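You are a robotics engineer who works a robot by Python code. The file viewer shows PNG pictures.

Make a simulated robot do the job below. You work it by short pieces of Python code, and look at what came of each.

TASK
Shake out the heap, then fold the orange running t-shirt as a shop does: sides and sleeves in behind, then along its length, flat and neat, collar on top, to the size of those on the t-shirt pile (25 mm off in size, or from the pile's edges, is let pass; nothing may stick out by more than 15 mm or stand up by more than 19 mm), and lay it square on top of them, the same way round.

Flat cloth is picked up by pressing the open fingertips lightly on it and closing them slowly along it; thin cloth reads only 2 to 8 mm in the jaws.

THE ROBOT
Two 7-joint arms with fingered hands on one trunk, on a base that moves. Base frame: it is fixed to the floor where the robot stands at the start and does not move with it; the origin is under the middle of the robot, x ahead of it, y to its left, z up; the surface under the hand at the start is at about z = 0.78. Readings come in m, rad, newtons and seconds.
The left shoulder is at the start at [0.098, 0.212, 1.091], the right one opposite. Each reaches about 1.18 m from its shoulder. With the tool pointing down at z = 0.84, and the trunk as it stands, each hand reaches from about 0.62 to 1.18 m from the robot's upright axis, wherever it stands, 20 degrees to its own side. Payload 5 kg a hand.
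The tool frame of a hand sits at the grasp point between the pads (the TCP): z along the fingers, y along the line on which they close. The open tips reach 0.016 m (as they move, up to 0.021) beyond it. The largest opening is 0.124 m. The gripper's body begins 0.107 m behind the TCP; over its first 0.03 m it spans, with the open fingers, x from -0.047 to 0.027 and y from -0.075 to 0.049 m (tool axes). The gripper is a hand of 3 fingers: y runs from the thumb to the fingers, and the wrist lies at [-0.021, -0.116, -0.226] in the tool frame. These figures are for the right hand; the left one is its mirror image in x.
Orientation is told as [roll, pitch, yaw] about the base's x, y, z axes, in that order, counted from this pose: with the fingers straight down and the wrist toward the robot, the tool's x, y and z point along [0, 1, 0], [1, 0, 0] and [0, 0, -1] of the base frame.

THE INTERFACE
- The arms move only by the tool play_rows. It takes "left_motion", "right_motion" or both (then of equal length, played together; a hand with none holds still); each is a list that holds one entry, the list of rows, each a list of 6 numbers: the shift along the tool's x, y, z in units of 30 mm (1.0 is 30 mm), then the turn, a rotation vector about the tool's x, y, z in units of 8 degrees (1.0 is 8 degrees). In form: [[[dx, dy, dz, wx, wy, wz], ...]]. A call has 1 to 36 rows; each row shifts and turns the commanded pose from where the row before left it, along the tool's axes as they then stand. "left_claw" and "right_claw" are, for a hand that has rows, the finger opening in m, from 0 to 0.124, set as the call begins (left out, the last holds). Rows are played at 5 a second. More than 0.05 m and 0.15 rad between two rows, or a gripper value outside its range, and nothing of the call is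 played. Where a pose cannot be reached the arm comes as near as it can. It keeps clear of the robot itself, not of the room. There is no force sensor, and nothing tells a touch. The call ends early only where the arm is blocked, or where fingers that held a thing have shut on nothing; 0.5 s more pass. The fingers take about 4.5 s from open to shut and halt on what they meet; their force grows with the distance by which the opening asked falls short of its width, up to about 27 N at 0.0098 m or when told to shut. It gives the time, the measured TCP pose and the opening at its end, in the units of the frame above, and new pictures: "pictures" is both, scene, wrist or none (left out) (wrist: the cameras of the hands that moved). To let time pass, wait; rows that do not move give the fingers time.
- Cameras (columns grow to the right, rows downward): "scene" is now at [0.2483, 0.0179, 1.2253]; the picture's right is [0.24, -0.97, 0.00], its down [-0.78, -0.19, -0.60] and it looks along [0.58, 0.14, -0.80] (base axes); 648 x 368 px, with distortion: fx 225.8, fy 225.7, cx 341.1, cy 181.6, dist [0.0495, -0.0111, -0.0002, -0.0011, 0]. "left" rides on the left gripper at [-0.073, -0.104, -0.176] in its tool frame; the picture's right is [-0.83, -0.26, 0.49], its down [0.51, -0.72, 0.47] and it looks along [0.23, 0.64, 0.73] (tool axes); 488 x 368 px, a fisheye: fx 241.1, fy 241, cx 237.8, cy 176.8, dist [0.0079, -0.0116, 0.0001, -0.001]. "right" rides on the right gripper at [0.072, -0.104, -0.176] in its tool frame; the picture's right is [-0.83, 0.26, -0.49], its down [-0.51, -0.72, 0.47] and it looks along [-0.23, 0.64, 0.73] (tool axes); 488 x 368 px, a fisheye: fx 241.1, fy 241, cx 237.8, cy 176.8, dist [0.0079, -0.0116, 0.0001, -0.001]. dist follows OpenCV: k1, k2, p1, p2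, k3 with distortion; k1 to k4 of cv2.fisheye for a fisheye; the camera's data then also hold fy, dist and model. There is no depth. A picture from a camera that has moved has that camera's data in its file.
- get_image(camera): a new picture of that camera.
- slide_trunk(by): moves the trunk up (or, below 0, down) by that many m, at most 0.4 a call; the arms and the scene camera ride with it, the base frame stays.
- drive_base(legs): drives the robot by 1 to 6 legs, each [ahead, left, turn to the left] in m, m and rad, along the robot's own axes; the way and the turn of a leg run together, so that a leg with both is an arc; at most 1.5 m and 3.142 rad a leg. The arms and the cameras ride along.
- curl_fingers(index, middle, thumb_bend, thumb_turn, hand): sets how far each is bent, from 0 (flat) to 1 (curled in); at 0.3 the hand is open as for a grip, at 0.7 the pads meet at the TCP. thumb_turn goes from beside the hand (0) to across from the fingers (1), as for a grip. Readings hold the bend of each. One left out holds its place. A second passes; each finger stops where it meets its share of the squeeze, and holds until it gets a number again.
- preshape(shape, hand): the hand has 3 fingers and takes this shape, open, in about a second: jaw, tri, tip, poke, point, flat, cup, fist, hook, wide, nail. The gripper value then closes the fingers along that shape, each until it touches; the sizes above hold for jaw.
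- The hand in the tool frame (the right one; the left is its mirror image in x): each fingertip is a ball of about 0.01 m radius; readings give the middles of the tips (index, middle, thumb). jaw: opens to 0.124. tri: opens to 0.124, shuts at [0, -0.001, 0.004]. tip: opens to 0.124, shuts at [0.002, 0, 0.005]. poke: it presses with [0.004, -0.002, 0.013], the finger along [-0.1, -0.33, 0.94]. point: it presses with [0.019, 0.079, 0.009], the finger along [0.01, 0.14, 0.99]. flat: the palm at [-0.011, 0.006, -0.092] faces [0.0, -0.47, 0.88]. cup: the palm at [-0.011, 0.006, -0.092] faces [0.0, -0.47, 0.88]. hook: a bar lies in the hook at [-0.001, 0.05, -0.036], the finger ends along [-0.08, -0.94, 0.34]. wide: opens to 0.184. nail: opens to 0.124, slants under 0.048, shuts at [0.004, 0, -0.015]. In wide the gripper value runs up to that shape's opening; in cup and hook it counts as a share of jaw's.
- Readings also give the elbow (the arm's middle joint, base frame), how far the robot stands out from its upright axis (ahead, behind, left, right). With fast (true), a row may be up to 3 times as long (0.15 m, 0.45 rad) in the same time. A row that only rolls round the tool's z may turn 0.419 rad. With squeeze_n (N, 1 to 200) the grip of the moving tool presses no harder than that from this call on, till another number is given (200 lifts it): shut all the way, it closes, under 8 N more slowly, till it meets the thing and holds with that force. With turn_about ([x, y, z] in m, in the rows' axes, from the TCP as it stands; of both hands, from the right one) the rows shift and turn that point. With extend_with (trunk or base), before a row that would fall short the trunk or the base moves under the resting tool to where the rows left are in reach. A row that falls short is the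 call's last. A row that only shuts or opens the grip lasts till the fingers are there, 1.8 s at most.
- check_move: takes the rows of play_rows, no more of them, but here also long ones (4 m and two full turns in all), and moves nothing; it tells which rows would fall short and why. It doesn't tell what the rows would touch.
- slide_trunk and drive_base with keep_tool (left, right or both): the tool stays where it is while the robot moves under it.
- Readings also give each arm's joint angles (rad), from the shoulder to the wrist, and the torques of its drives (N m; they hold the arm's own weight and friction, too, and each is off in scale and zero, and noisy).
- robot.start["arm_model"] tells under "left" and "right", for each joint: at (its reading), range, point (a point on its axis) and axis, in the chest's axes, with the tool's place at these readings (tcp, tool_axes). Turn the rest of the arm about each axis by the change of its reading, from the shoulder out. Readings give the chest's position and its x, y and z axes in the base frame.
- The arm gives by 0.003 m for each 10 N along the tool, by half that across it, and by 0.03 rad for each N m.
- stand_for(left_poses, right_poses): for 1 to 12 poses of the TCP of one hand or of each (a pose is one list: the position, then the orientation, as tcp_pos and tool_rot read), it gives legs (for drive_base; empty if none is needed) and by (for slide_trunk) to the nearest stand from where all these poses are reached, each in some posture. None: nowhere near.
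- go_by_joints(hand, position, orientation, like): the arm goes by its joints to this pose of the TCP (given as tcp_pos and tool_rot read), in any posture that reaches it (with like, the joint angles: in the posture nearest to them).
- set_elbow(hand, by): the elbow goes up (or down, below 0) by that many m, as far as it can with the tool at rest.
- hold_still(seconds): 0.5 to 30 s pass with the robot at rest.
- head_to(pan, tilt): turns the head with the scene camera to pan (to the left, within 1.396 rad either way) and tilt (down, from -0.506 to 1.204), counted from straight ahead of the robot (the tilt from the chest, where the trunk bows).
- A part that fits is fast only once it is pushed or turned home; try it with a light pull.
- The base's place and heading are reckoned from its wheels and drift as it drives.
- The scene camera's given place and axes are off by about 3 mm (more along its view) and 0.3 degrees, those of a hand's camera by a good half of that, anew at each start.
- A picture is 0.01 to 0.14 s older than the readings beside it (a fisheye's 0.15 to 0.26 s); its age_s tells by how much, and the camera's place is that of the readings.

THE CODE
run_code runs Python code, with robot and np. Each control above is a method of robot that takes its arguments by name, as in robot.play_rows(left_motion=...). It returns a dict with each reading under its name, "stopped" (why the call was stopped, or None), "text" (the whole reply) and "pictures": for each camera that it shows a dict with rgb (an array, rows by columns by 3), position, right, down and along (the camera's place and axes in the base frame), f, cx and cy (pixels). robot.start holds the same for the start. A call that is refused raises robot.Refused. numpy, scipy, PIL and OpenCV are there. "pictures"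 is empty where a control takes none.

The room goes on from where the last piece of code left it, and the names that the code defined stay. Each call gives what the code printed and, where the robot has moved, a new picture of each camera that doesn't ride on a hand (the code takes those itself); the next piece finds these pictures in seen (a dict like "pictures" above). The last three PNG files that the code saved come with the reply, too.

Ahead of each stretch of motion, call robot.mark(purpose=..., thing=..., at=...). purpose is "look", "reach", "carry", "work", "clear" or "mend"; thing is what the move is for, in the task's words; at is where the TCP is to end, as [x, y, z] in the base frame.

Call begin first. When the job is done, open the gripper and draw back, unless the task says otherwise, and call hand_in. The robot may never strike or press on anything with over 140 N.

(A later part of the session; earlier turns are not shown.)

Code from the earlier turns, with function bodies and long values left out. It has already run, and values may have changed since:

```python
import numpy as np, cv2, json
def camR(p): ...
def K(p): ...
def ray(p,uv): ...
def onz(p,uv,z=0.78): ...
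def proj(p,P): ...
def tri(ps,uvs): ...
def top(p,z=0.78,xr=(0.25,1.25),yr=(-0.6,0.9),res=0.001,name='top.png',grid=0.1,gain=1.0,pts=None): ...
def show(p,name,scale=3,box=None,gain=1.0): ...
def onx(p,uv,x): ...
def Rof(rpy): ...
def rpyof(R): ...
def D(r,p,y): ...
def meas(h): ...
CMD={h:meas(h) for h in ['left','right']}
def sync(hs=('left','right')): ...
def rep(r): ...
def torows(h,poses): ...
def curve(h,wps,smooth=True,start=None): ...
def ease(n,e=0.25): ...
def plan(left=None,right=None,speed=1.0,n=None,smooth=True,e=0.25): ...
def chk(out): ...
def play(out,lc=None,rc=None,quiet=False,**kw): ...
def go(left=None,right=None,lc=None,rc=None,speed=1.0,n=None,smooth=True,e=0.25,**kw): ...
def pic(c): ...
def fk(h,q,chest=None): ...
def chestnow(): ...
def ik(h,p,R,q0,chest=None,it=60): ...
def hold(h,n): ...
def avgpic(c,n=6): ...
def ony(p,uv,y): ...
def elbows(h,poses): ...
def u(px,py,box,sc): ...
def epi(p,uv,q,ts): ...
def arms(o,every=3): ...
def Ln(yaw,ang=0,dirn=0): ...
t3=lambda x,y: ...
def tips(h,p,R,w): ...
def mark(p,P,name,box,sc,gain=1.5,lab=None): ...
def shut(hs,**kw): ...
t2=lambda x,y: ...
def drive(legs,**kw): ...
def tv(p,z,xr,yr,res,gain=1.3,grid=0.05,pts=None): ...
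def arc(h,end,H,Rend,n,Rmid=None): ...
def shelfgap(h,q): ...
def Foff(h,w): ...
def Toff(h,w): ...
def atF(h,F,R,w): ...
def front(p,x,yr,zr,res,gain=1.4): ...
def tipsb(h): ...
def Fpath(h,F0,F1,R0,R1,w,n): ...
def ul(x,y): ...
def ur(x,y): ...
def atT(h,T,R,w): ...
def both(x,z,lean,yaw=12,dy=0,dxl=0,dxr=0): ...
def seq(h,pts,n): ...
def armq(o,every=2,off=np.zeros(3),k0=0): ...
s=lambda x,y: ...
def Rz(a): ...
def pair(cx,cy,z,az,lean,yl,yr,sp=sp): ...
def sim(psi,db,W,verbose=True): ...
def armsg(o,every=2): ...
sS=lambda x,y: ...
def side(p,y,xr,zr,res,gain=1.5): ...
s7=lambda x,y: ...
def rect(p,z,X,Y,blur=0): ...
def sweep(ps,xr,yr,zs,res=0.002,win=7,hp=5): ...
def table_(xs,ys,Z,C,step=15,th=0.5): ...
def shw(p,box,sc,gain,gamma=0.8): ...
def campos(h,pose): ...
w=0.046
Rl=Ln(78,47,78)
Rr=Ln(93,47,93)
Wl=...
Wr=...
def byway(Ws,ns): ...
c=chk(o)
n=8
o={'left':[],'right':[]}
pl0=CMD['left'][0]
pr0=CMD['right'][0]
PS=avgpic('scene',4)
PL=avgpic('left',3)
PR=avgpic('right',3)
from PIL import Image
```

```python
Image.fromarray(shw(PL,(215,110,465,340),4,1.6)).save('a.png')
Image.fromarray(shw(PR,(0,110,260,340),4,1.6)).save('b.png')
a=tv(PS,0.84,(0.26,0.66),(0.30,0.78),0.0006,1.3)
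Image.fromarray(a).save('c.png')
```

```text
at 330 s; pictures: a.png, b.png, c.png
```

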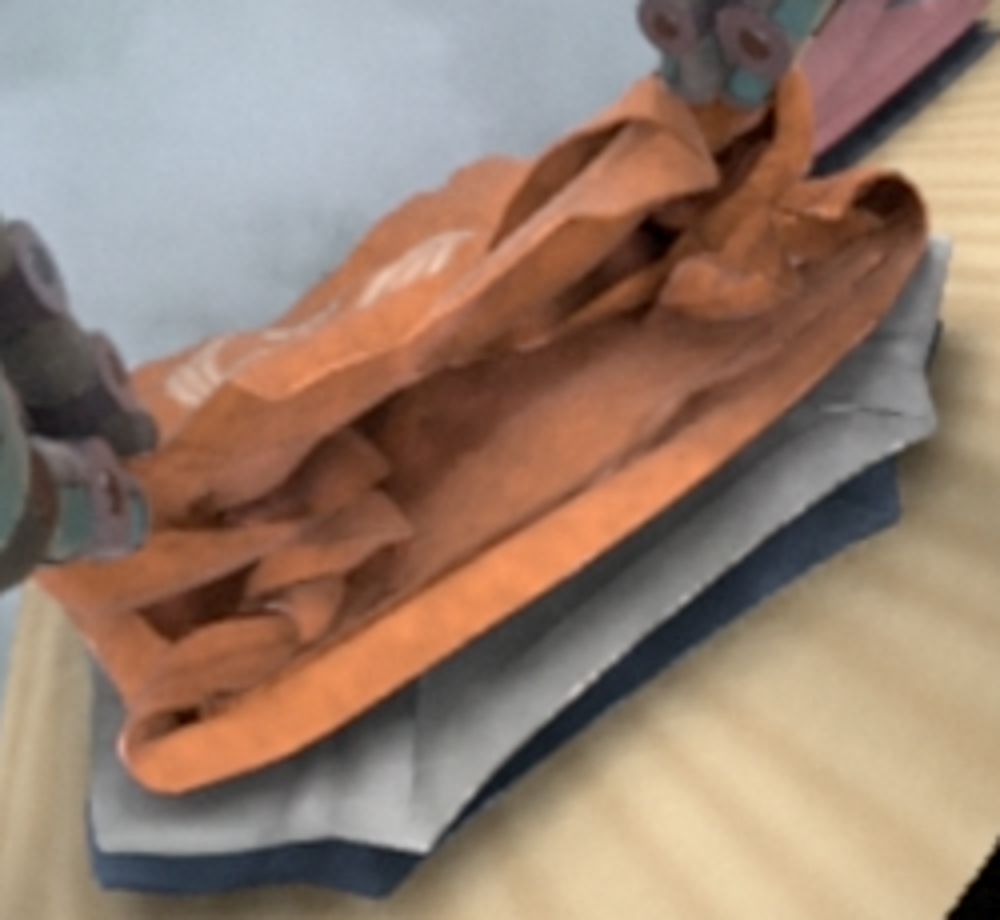

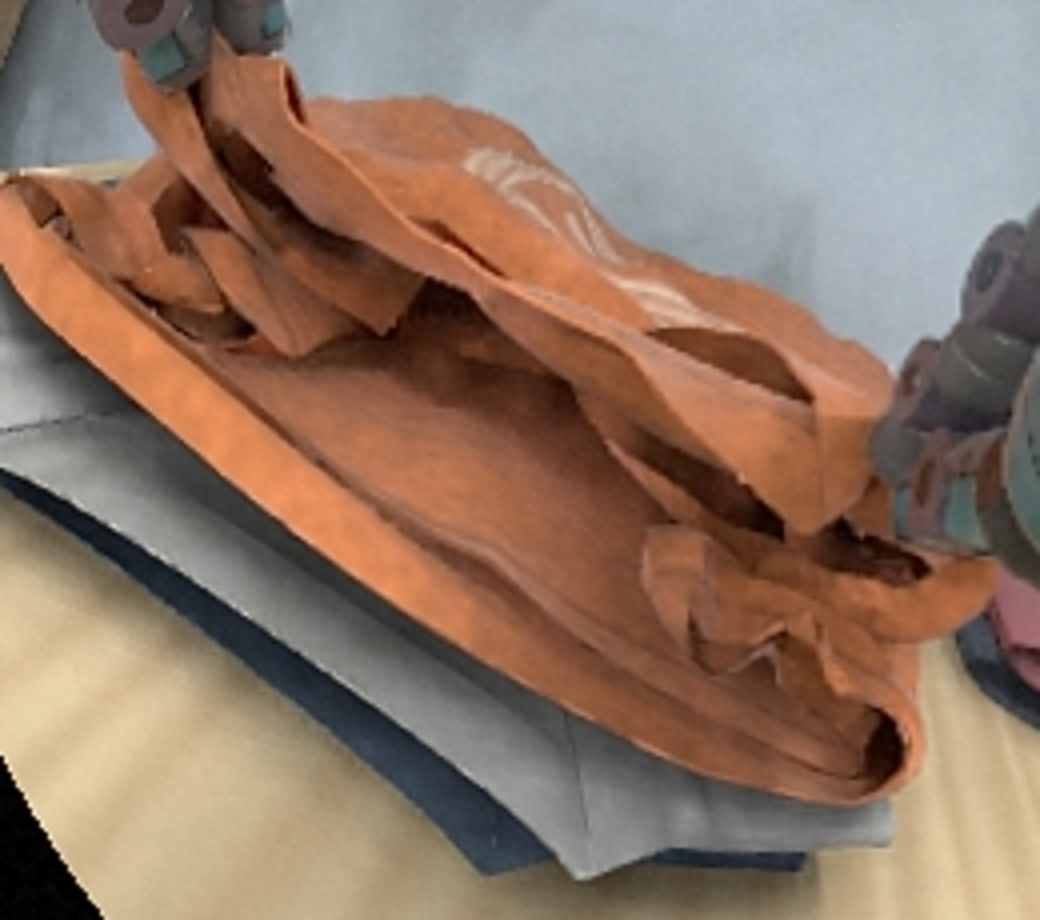

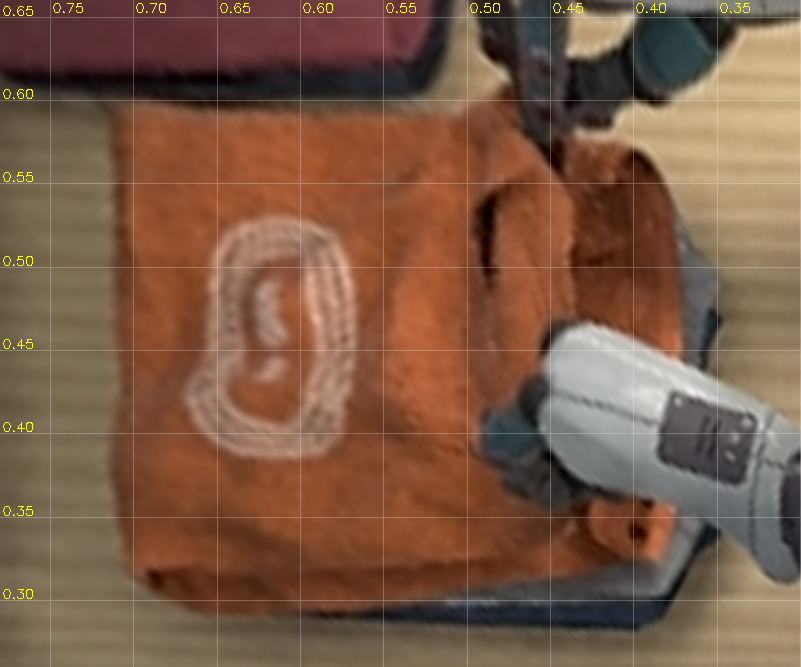

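```python
Rl=CMD['left'][1]; Rr=CMD['right'][1]
o=plan(left=[((0.351,0.386,0.880),Rl)],right=[((0.559,0.390,0.880),Rr)],n=6)
print(armsg(o,2)); print(chk(o)['text'][:200])
robot.mark(purpose='work',thing='orange running t-shirt',at=[0.351,0.386,0.880])
play(o)
PS=avgpic('scene',4); PL=avgpic('left',3); PR=avgpic('right',3)
Image.fromarray(shw(PL,(200,100,480,340),4,1.5)).save('a.png')
Image.fromarray(shw(PR,(0,100,280,340),4,1.5)).save('b.png')
a=tv(PS,0.84,(0.26,0.66),(0.30,0.78),0.0006,1.3)
Image.fromarray(a).save('c.png')
```

```text
0 | l wr[0.28 0.19 0.95] el[-0.13  0.31  0.85] q[ 0.8  0.1 -1.3  1.9 -1.1 -1.7  1.3] e0.000 sh0.44 | r wr[0.59 0.18 0.95] el[ 0.48 -0.24  0.95] q[ 0.2  0.8 -0.   1.9  1.8 -0.3 -1. ] e0.000 sh0.26
 2 | l wr[0.28 0.17 0.95] el[-0.13  0.3   0.84] q[ 0.8  0.1 -1.3  1.9 -1.1 -1.7  1.3] e0.000 sh0.44 | r wr[0.59 0.17 0.95] el[ 0.47 -0.26  0.95] q[ 0.2  0.8  0.   1.9  1.8 -0.3 -1. ] e0.000 sh0.27
 4 | l wr[0.28 0.16 0.95] el[-0.13  0.3   0.84] q[ 0.7  0.1 -1.3  1.9 -1.1 -1.7  1.3] e0.000 sh0.44 | r wr[0.59 0.15 0.95] el[ 0.46 -0.27  0.95] q[ 0.1  0.8  0.   2.   1.8 -0.4 -1.1] e0.000 sh0.27
 5 | l wr[0.28 0.15 0.95] el[-0.13  0.29  0.84] q[ 0.7  0.1 -1.3  1.9 -1.1 -1.8  1.3] e0.000 sh0.45 | r wr[0.59 0.15 0.95] el[ 0.45 -0.27  0.95] q[ 0.1  0.8  0.1  2.   1.8 -0.4 -1.1] e0.000 sh0.27
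0.2640799906193706
CHECK 6 rows: every row is in reach
left fingertips at the last pose, as now bent (base frame): [[0.363, 0.391, 0.879], [0.338, 0.393, 0.877], [0.35, 0.382, 0.87]]
right fingertips at the last pose, as now bent (base frame): [[0.549, 0.394, 0.879], [0.575, 0.399, 0.881], [0.561, 0.387, 0.873]]
every row is in reach
left fingertips at the last pose, as now bent (base frame): [[0.363, 0.391, 0.879], [0.338, 0.393, 0.877], [0.35, 0.382, 0.87]]
right fingertips at the last pose, as now bent (ba
t 331.6 stopped: None
  left [0.3519 0.3853 0.8789] [ -0.2 -46.9  78.1] w 0.0 elb [-0.13  0.29  0.84] q [ 0.74  0.11 -1.34  1.94 -1.13 -1.75  1.26] cmd-err [ 0.9 -0.7 -1.1]
  right [0.559  0.3895 0.8803] [  0.  -47.1  92.9] w 0.0 elb [ 0.46 -0.27  0.95] q [ 0.13  0.78  0.06  1.96  1.86 -0.35 -1.1 ] cmd-err [ 0.  -0.5  0.3]
  base [-0.0291, -0.0198, 1.083] out [0.67, 0.26, 0.31, 0.64] trunk [-0.478, 0.085] chest [-0.0113, 0.0156, 1.296]
at 332 s; pictures: scene, a.png, b.png, c.png
```

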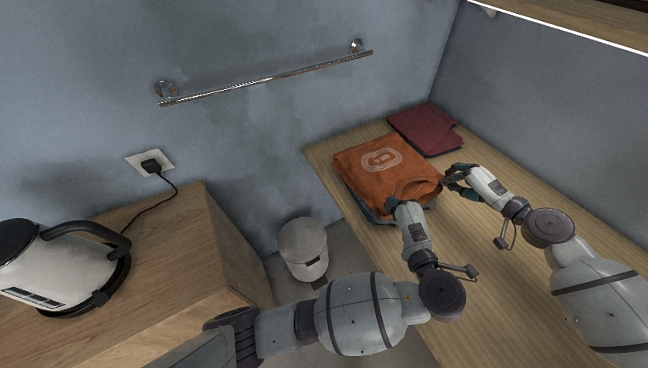

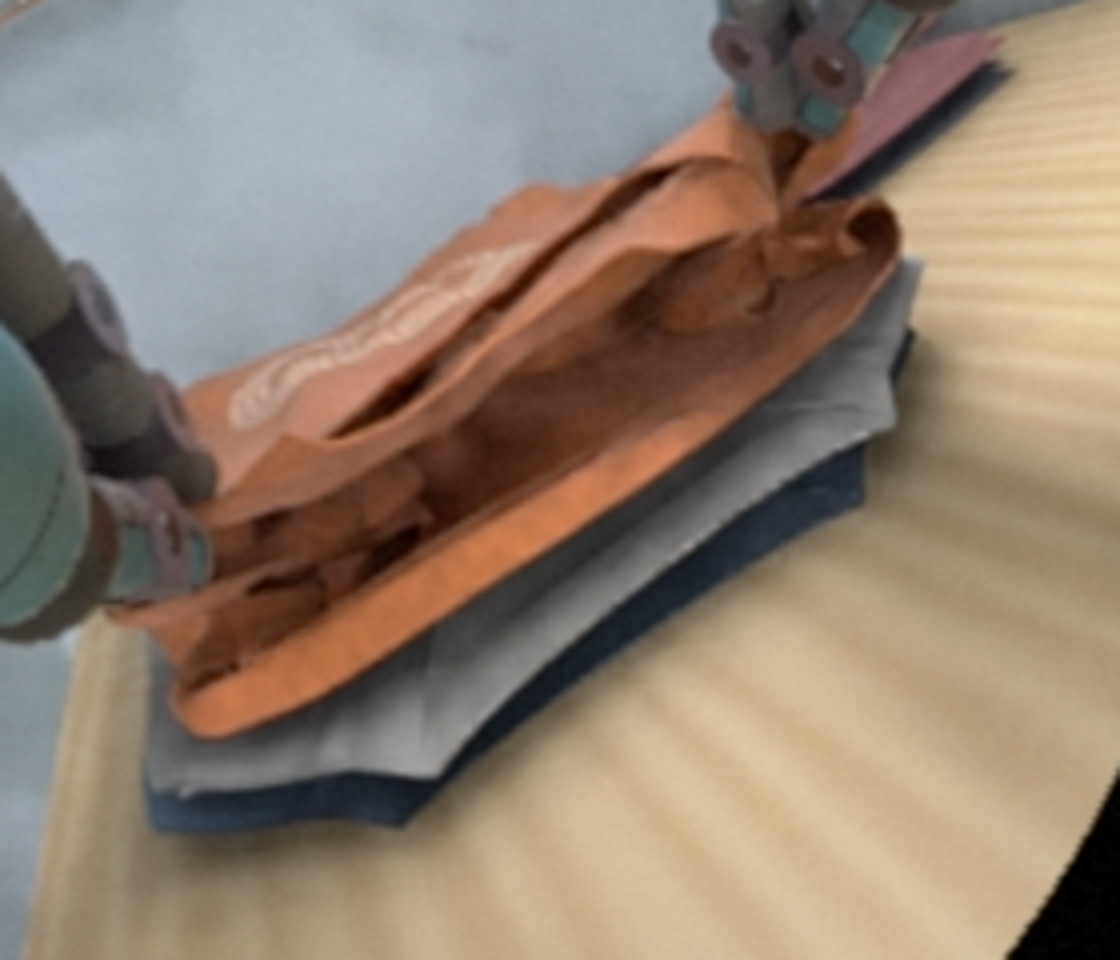

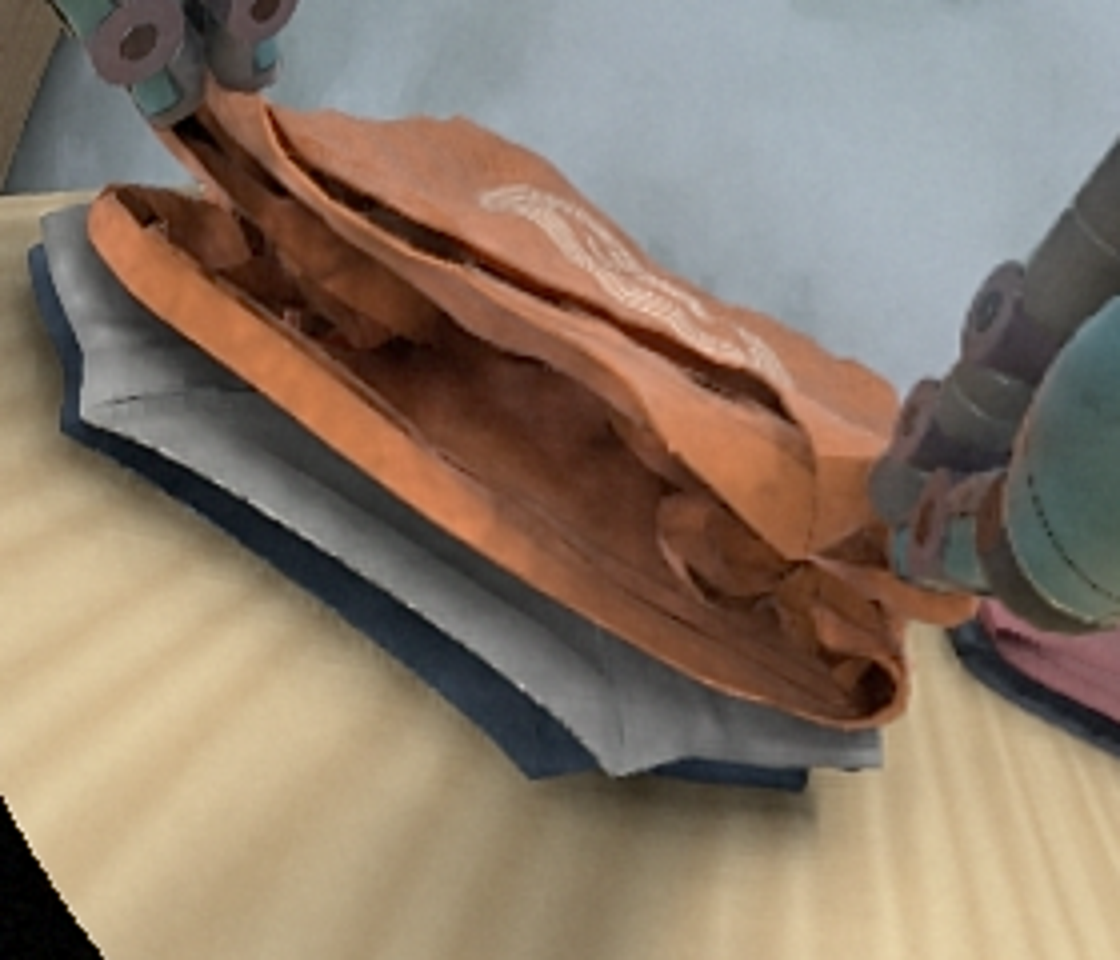

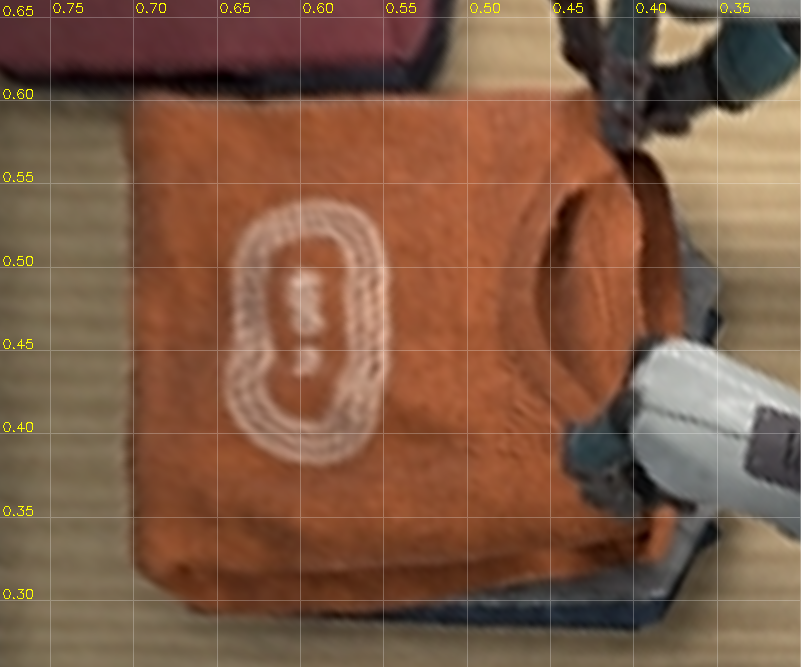

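```python
out=sweep([PS,PL,PR],(0.30,0.61),(0.34,0.74),np.arange(0.80,0.90,0.002))
table_(*out,step=10,th=0.4)
ims=[]
for p_ in (PL,PR):
    ims.append(tv(p_,0.87,(0.28,0.64),(0.30,0.52),0.0005,1.5,0.02))
Image.fromarray(np.hstack(ims)).save('a.png')
ims=[]
for p_ in (PL,PR):
    ims.append(tv(p_,0.83,(0.28,0.64),(0.30,0.52),0.0005,1.5,0.02))
Image.fromarray(np.hstack(ims)).save('b.png')
Image.fromarray(shw(PS,(310,110,470,250),6,1.2)).save('c.png')
```

```text
0.74  0.72  0.70  0.68  0.66  0.64  0.62  0.60  0.58  0.56  0.54  0.52  0.50  0.48  0.46  0.44  0.42  0.40  0.38  0.36
0.610   834   836   834     .     .   830     .     .     .   858     .     .     .     .     .     .     .   824   822   800
0.590   836   836     .     .     .     .     .     .     .     .     .     .     .     .     .     .   826   826   824     .
0.570     .     .     .     .     .     .   860     .     .     .     .     .     .     .     .     .   826   826   824     .
0.550     .     .   890     .     .     .   848     .     .     .     .     .     .     .     .     .   804   824     .     .
0.530     .     .     .     .     .   852   850   850     .     .     .     .     .     .     .   876   802   802     .     .
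0.510   816     .     .     .     .   852   852   850     .     .   876   876     .     .     .     .   802   802   800   800
0.490   812     .     .     .     .     .     .     .     .     .     .     .     .     .     .   870   870   870   800   828
0.470   810     .     .     .     .     .     .     .     .     .     .     .     .     .     .   870   870   826   828   828
0.450     .     .     .     .     .     .     .     .     .     .     .     .     .     .   842   842   864   824   828   828
0.430     .     .     .     .   812     .     .     .     .     .     .     .     .     .     .   866   826   826   826     .
0.410     .     .     .     .     .     .     .     .     .     .     .     .     .     .     .   866   828   828   830     .
0.390     .     .     .     .     .     .     .     .     .     .     .     .     .     .     .   800   802   802   830     .
0.370     .     .     .     .     .     .     .     .   880   880     .     .     .     .     .   802   802   802   800   800
0.350     .     .     .     .     .     .   834     .   884     .     .     .     .     .     .     .   800   800   800     .
0.330     .     .     .     .     .     .     .   890   856     .     .     .     .     .     .     .   826   830     .     .
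0.310   884     .     .     .     .     .   898   898     .     .     .     .     .     .     .     .     .     .     .     .
at 332 s; pictures: a.png, b.png, c.png
```

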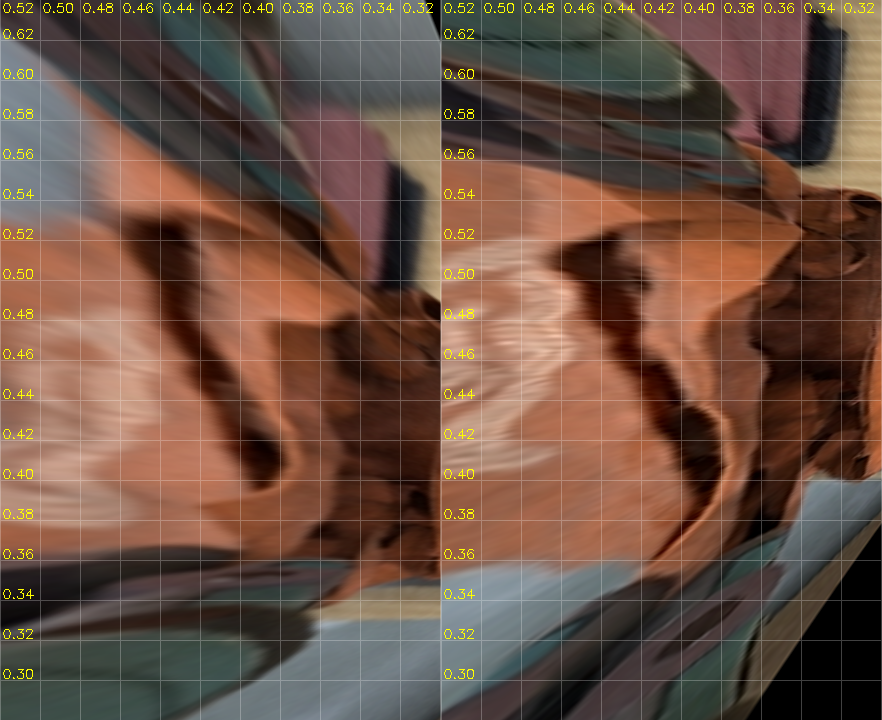

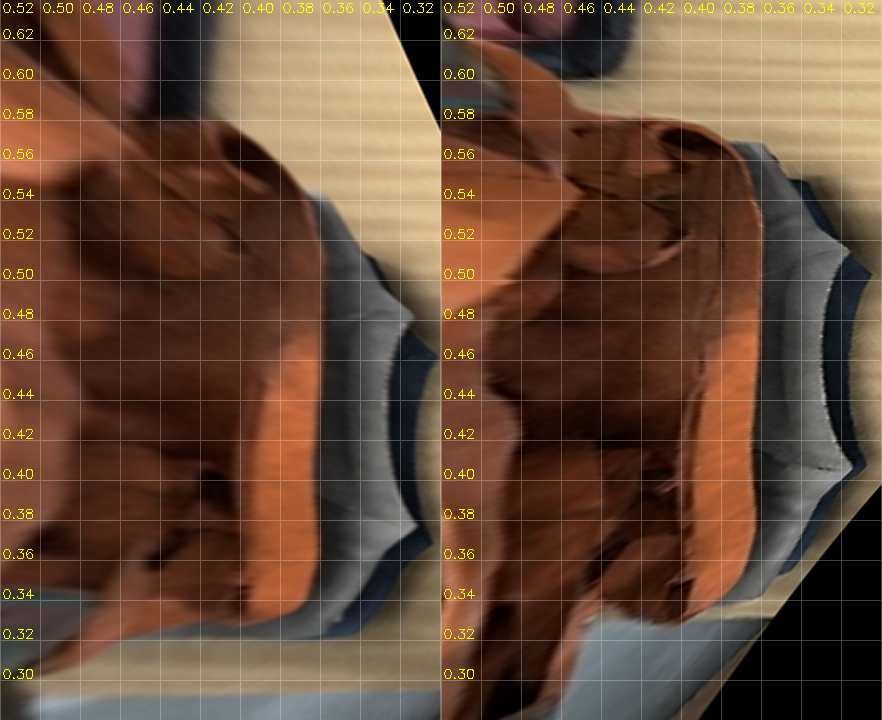

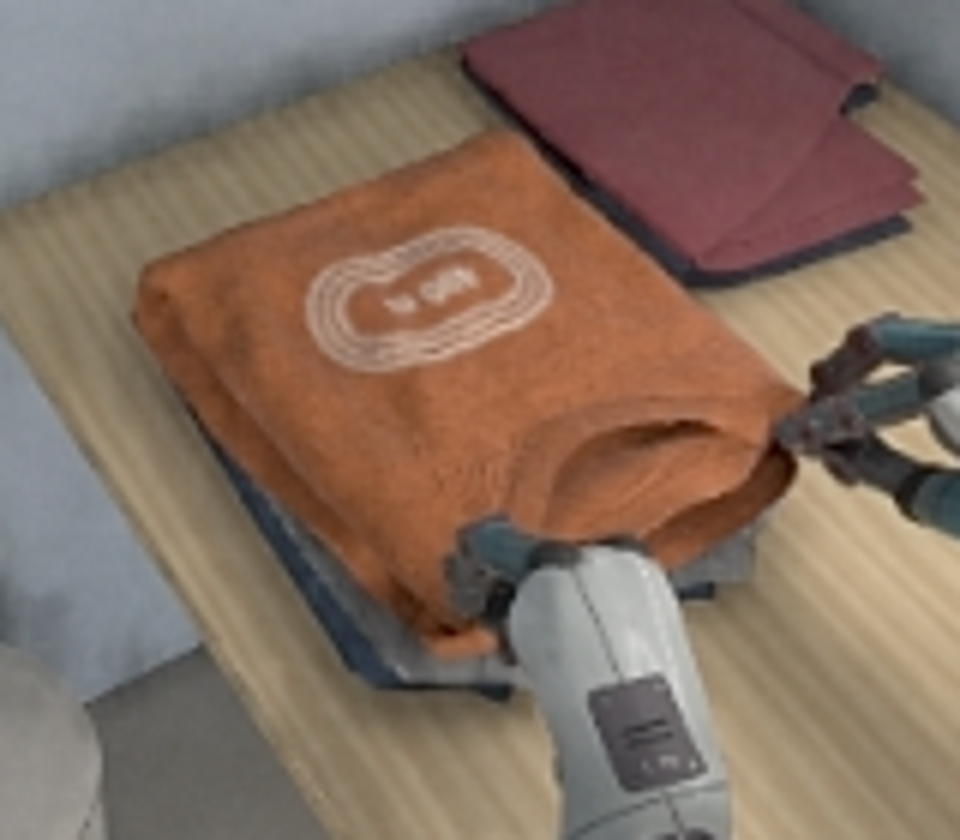

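```python
o=plan(left=[((0.350,0.378,0.872),Rl),((0.349,0.375,0.854),Rl)],right=[((0.560,0.382,0.872),Rr),((0.561,0.379,0.854),Rr)],n=5)
print(armsg(o,2)); print(chk(o)['text'][:60])
robot.mark(purpose='work',thing='orange running t-shirt',at=[0.349,0.375,0.854])
play(o)
PS=avgpic('scene',4); PL=avgpic('left',3); PR=avgpic('right',3)
Image.fromarray(shw(PL,(200,100,480,340),4,1.5)).save('a.png')
Image.fromarray(shw(PR,(0,100,280,340),4,1.5)).save('b.png')
a=tv(PS,0.84,(0.26,0.66),(0.30,0.78),0.0006,1.3)
Image.fromarray(a).save('c.png')
```

```text
0 | l wr[0.28 0.15 0.95] el[-0.13  0.29  0.84] q[ 0.7  0.1 -1.3  1.9 -1.1 -1.8  1.3] e0.000 sh0.45 | r wr[0.59 0.14 0.95] el[ 0.45 -0.28  0.95] q[ 0.1  0.8  0.1  2.   1.9 -0.4 -1.1] e0.000 sh0.27
 2 | l wr[0.28 0.14 0.94] el[-0.13  0.29  0.84] q[ 0.7  0.1 -1.4  1.9 -1.1 -1.8  1.3] e0.000 sh0.46 | r wr[0.59 0.14 0.93] el[ 0.44 -0.28  0.94] q[ 0.1  0.7  0.1  1.9  1.9 -0.4 -1.2] e0.000 sh0.29
 4 | l wr[0.28 0.14 0.92] el[-0.13  0.28  0.84] q[ 0.7  0.1 -1.4  1.9 -1.2 -1.7  1.3] e0.000 sh0.46 | r wr[0.59 0.14 0.92] el[ 0.43 -0.27  0.93] q[ 0.1  0.7  0.1  1.9  1.9 -0.4 -1.2] e0.000 sh0.30
0.2737761354062791
CHECK 5 rows: every row is in reach
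left fingertips at the last pose, as now bent (base frame): [[0.361, 0.38, 0.853], [0.336, 0.382, 0.851], [0.349, 0.371, 0.844]]
right fingertips at the last pose, as now bent (base frame): [[0.551, 0.383, 0.853], [0.577, 0.387, 0.855], [0.563, 0.376, 0.847]]
every row is in reach
left fingertips at the last pose, as n
t 336.8 stopped: None
  left [0.3506 0.3748 0.8537] [ -0.1 -46.9  78.1] w 0.0 elb [-0.13  0.28  0.84] q [ 0.72  0.12 -1.36  1.9  -1.15 -1.75  1.32] cmd-err [ 1.6 -0.2 -0.3]
  right [0.5619 0.3778 0.8548] [  0.1 -47.1  92.8] w 0.0 elb [ 0.43 -0.27  0.93] q [ 0.11  0.7   0.1   1.92  1.9  -0.42 -1.21] cmd-err [ 0.9 -1.2  0.8]
  base [-0.0292, -0.0198, 1.083] out [0.66, 0.26, 0.31, 0.61] trunk [-0.478, 0.085] chest [-0.0114, 0.0157, 1.2961]
at 337 s; pictures: scene, a.png, b.png, c.png
```

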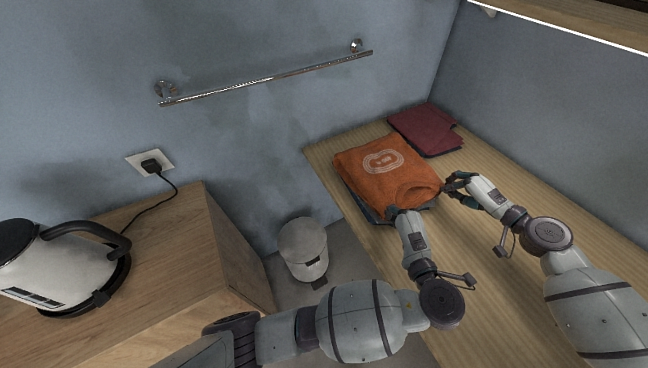

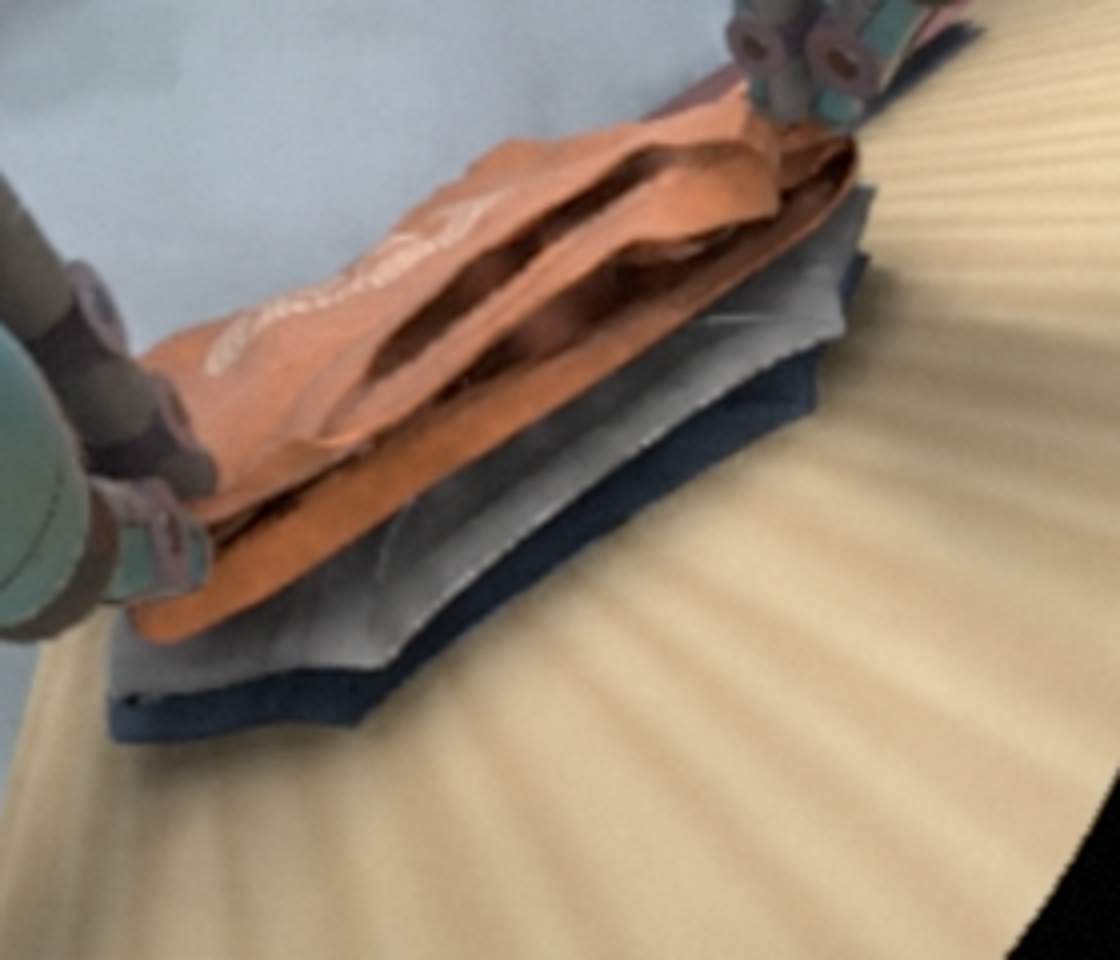

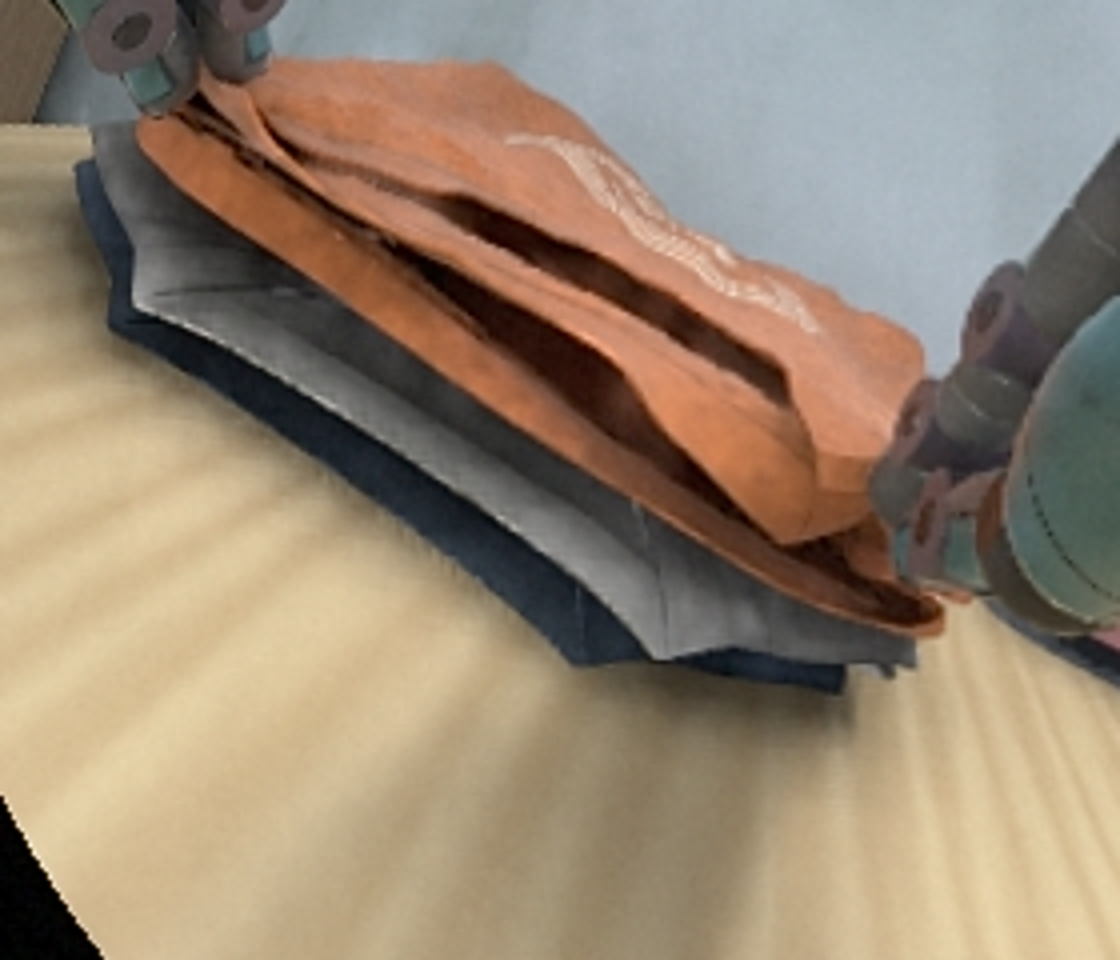

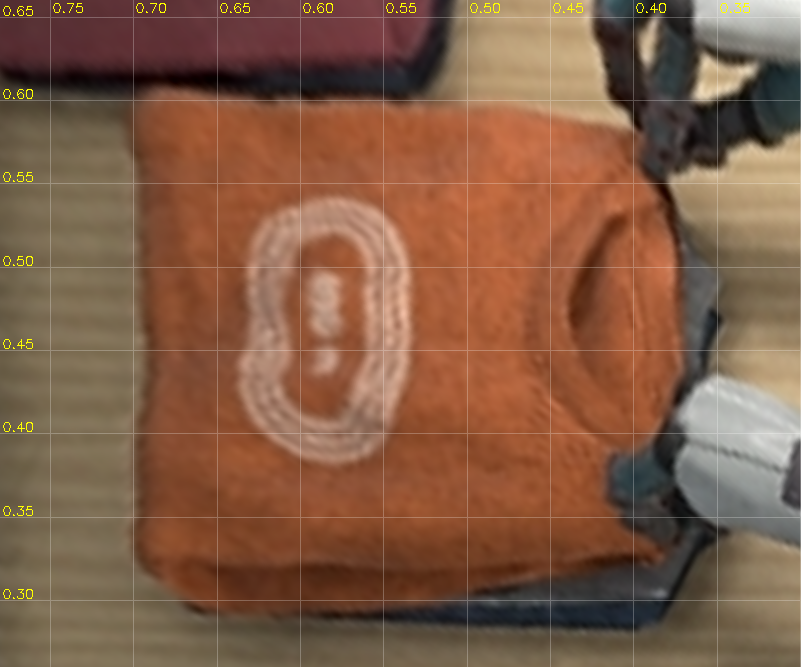

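```python
Rl2=Ln(78,28,78); Rr2=Ln(93,32,93)
o=plan(left=[((0.347,0.358,0.858),Rl),((0.346,0.356,0.885),Ln(78,41,78)),((0.350,0.385,0.945),Rl2)],right=[((0.562,0.362,0.858),Rr),((0.562,0.360,0.885),Ln(93,42,93)),((0.558,0.388,0.945),Rr2)],n=10)
print(armsg(o,2)); print(chk(o)['text'][:60])
```

```text
0 | l wr[0.28 0.13 0.92] el[-0.13  0.28  0.84] q[ 0.7  0.1 -1.4  1.9 -1.2 -1.8  1.3] e0.000 sh0.46 | r wr[0.6  0.13 0.92] el[ 0.42 -0.28  0.93] q[ 0.1  0.7  0.1  1.9  1.9 -0.4 -1.2] e0.000 sh0.30
 2 | l wr[0.28 0.13 0.95] el[-0.13  0.27  0.83] q[ 0.7  0.1 -1.4  2.  -1.1 -1.8  1.3] e0.000 sh0.45 | r wr[0.6  0.12 0.95] el[ 0.45 -0.3   0.96] q[ 0.1  0.8  0.1  2.   1.9 -0.4 -1.1] e0.000 sh0.27
 4 | l wr[0.28 0.13 1.  ] el[-0.11  0.27  0.84] q[ 0.7  0.1 -1.3  2.  -1.  -1.8  1.2] e0.000 sh0.42 | r wr[0.6  0.13 0.99] el[ 0.52 -0.31  1.04] q[ 0.   1.   0.   2.   1.7 -0.2 -0.8] e0.000 sh0.20
 6 | l wr[0.28 0.15 1.04] el[-0.1   0.27  0.84] q[ 0.7  0.  -1.2  2.1 -1.  -1.9  1.1] e0.000 sh0.39 | r wr[0.59 0.14 1.03] el[ 0.56 -0.29  1.09] q[ 0.1  1.2 -0.   2.1  1.3 -0.2 -0.3] e0.000 sh0.14
 8 | l wr[0.28 0.18 1.08] el[-0.08  0.28  0.84] q[ 0.7  0.  -1.2  2.1 -0.9 -1.9  1. ] e0.000 sh0.37 | r wr[0.59 0.17 1.07] el[ 0.56 -0.28  1.07] q[ 0.2  1.1 -0.   2.1  1.2 -0.4 -0.2] e0.000 sh0.14
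 9 | l wr[0.29 0.19 1.09] el[-0.07  0.28  0.85] q[ 0.8 -0.  -1.1  2.1 -0.8 -1.9  1. ] e0.000 sh0.36 | r wr[0.59 0.17 1.07] el[ 0.56 -0.27  1.07] q[ 0.2  1.1 -0.   2.1  1.2 -0.4 -0.1] e0.000 sh0.14
0.13864405126846824
CHECK 10 rows: every row is in reach
left fingertips at the last pose, as now bent (base frame): [[0.362, 0.389, 0.942], [0.336, 0.391, 0.941], [0.349, 0.378, 0.936]]
right fingertips at the last pose, as now bent (base frame): [[0.548, 0.391, 0.942], [0.574, 0.396, 0.944], [0.56, 0.383, 0.938]]
every row is in reach
left fingertips at the last pose, as n
at 337 s; pictures: scene
```

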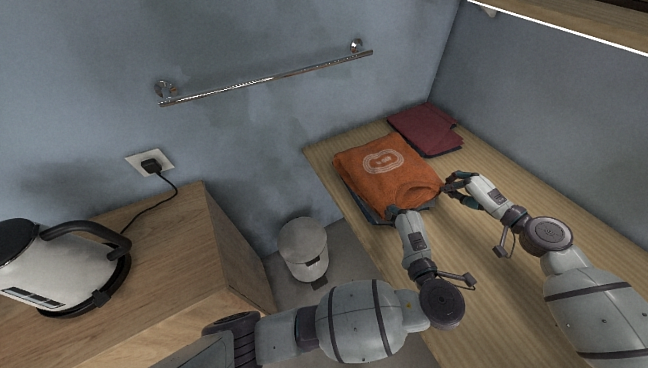

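```python
Rl2=Ln(72,28,72); Rr2=Ln(84,26,84)
o=plan(left=[((0.347,0.358,0.858),Rl),((0.346,0.357,0.885),Ln(76,42,76)),((0.350,0.400,0.945),Rl2)],right=[((0.562,0.362,0.858),Ln(92,45,92)),((0.562,0.360,0.885),Ln(89,37,89)),((0.558,0.400,0.945),Rr2)],n=10)
print(armsg(o,2)); c=chk(o)['text']; print(c[:60])
if 'every row' in c:
    robot.mark(purpose='clear',thing='orange running t-shirt',at=[0.350,0.400,0.945])
    r=play(hold(['left','right'],1),lc=0.034,rc=0.034)
    print(tipsb('left'),tipsb('right'))
    PL=avgpic('left',2); PR=avgpic('right',2)
    Image.fromarray(shw(PL,(200,100,480,340),4,1.5)).save('a.png')
    Image.fromarray(shw(PR,(0,100,280,340),4,1.5)).save('b.png')
```

```text
0 | l wr[0.28 0.13 0.92] el[-0.13  0.28  0.84] q[ 0.7  0.1 -1.4  1.9 -1.2 -1.8  1.3] e0.000 sh0.46 | r wr[0.59 0.13 0.93] el[ 0.43 -0.28  0.94] q[ 0.1  0.7  0.1  1.9  1.9 -0.4 -1.2] e0.000 sh0.29
 2 | l wr[0.27 0.13 0.95] el[-0.13  0.28  0.84] q[ 0.7  0.1 -1.4  2.  -1.1 -1.8  1.2] e0.000 sh0.45 | r wr[0.59 0.12 0.96] el[ 0.49 -0.31  1.01] q[ 0.   0.9  0.   2.   1.7 -0.2 -0.9] e0.000 sh0.24
 4 | l wr[0.27 0.14 1.  ] el[-0.12  0.28  0.84] q[ 0.7  0.1 -1.3  2.1 -1.  -1.8  1.1] e0.000 sh0.42 | r wr[0.58 0.13 1.  ] el[ 0.5  -0.3   1.01] q[ 0.1  0.9  0.1  2.1  1.2 -0.3 -0.3] e0.000 sh0.21
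 6 | l wr[0.26 0.17 1.05] el[-0.11  0.29  0.84] q[ 0.7  0.1 -1.2  2.1 -0.9 -1.8  1.1] e0.000 sh0.40 | r wr[0.57 0.15 1.04] el[ 0.49 -0.28  0.98] q[ 0.1  0.9  0.1  2.1  1.  -0.6 -0.1] e0.000 sh0.20
 8 | l wr[0.27 0.2  1.08] el[-0.1   0.3   0.85] q[ 0.8  0.1 -1.1  2.1 -0.8 -1.8  1. ] e0.000 sh0.38 | r wr[0.56 0.19 1.09] el[ 0.5  -0.24  0.97] q[ 0.3  0.8  0.1  2.2  0.9 -0.8  0. ] e0.000 sh0.16
 9 | l wr[0.27 0.21 1.09] el[-0.1   0.3   0.85] q[ 0.8  0.1 -1.1  2.1 -0.7 -1.8  1. ] e0.000 sh0.38 | r wr[0.56 0.2  1.1 ] el[ 0.51 -0.23  0.97] q[ 0.3  0.8  0.   2.2  0.9 -0.8  0.1] e0.000 sh0.15
0.15218624228907104
CHECK 10 rows: every row is in reach
left fingertips at the last pose, as now bent (base frame): [[0.362, 0.403, 0.942], [0.337, 0.407, 0.941], [0.348, 0.393, 0.936]]
right fingertips at the last pose, as now bent (base frame): [[0.549, 0.404, 0.942], [0.575, 0.405, 0.943], [0.559, 0.394, 0.939]]
every row is in reach
left fingertips at the last pose, as n
t 338.4 stopped: None
  left [0.3505 0.3746 0.8537] [ -0.1 -46.9  78.1] w 0.0355 elb [-0.13  0.28  0.84] q [ 0.72  0.12 -1.36  1.9  -1.15 -1.75  1.32] cmd-err [ 1.5 -0.4 -0.3]
  right [0.562  0.3777 0.8548] [  0.1 -47.1  92.8] w 0.0339 elb [ 0.43 -0.27  0.93] q [ 0.11  0.7   0.1   1.92  1.9  -0.42 -1.21] cmd-err [ 1.  -1.3  0.8]
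  base [-0.0292, -0.0198, 1.083] out [0.68, 0.26, 0.31, 0.61] trunk [-0.478, 0.085] chest [-0.0114, 0.0156, 1.2961]
[[0.3626, 0.3938, 0.8701], [0.3387, 0.4002, 0.8699], [0.3472, 0.3583, 0.8316]] [[0.5523, 0.3995, 0.8713], [0.5756, 0.4004, 0.8695], [0.5625, 0.3612, 0.8319]]
at 339 s; pictures: scene, a.png, b.png
```

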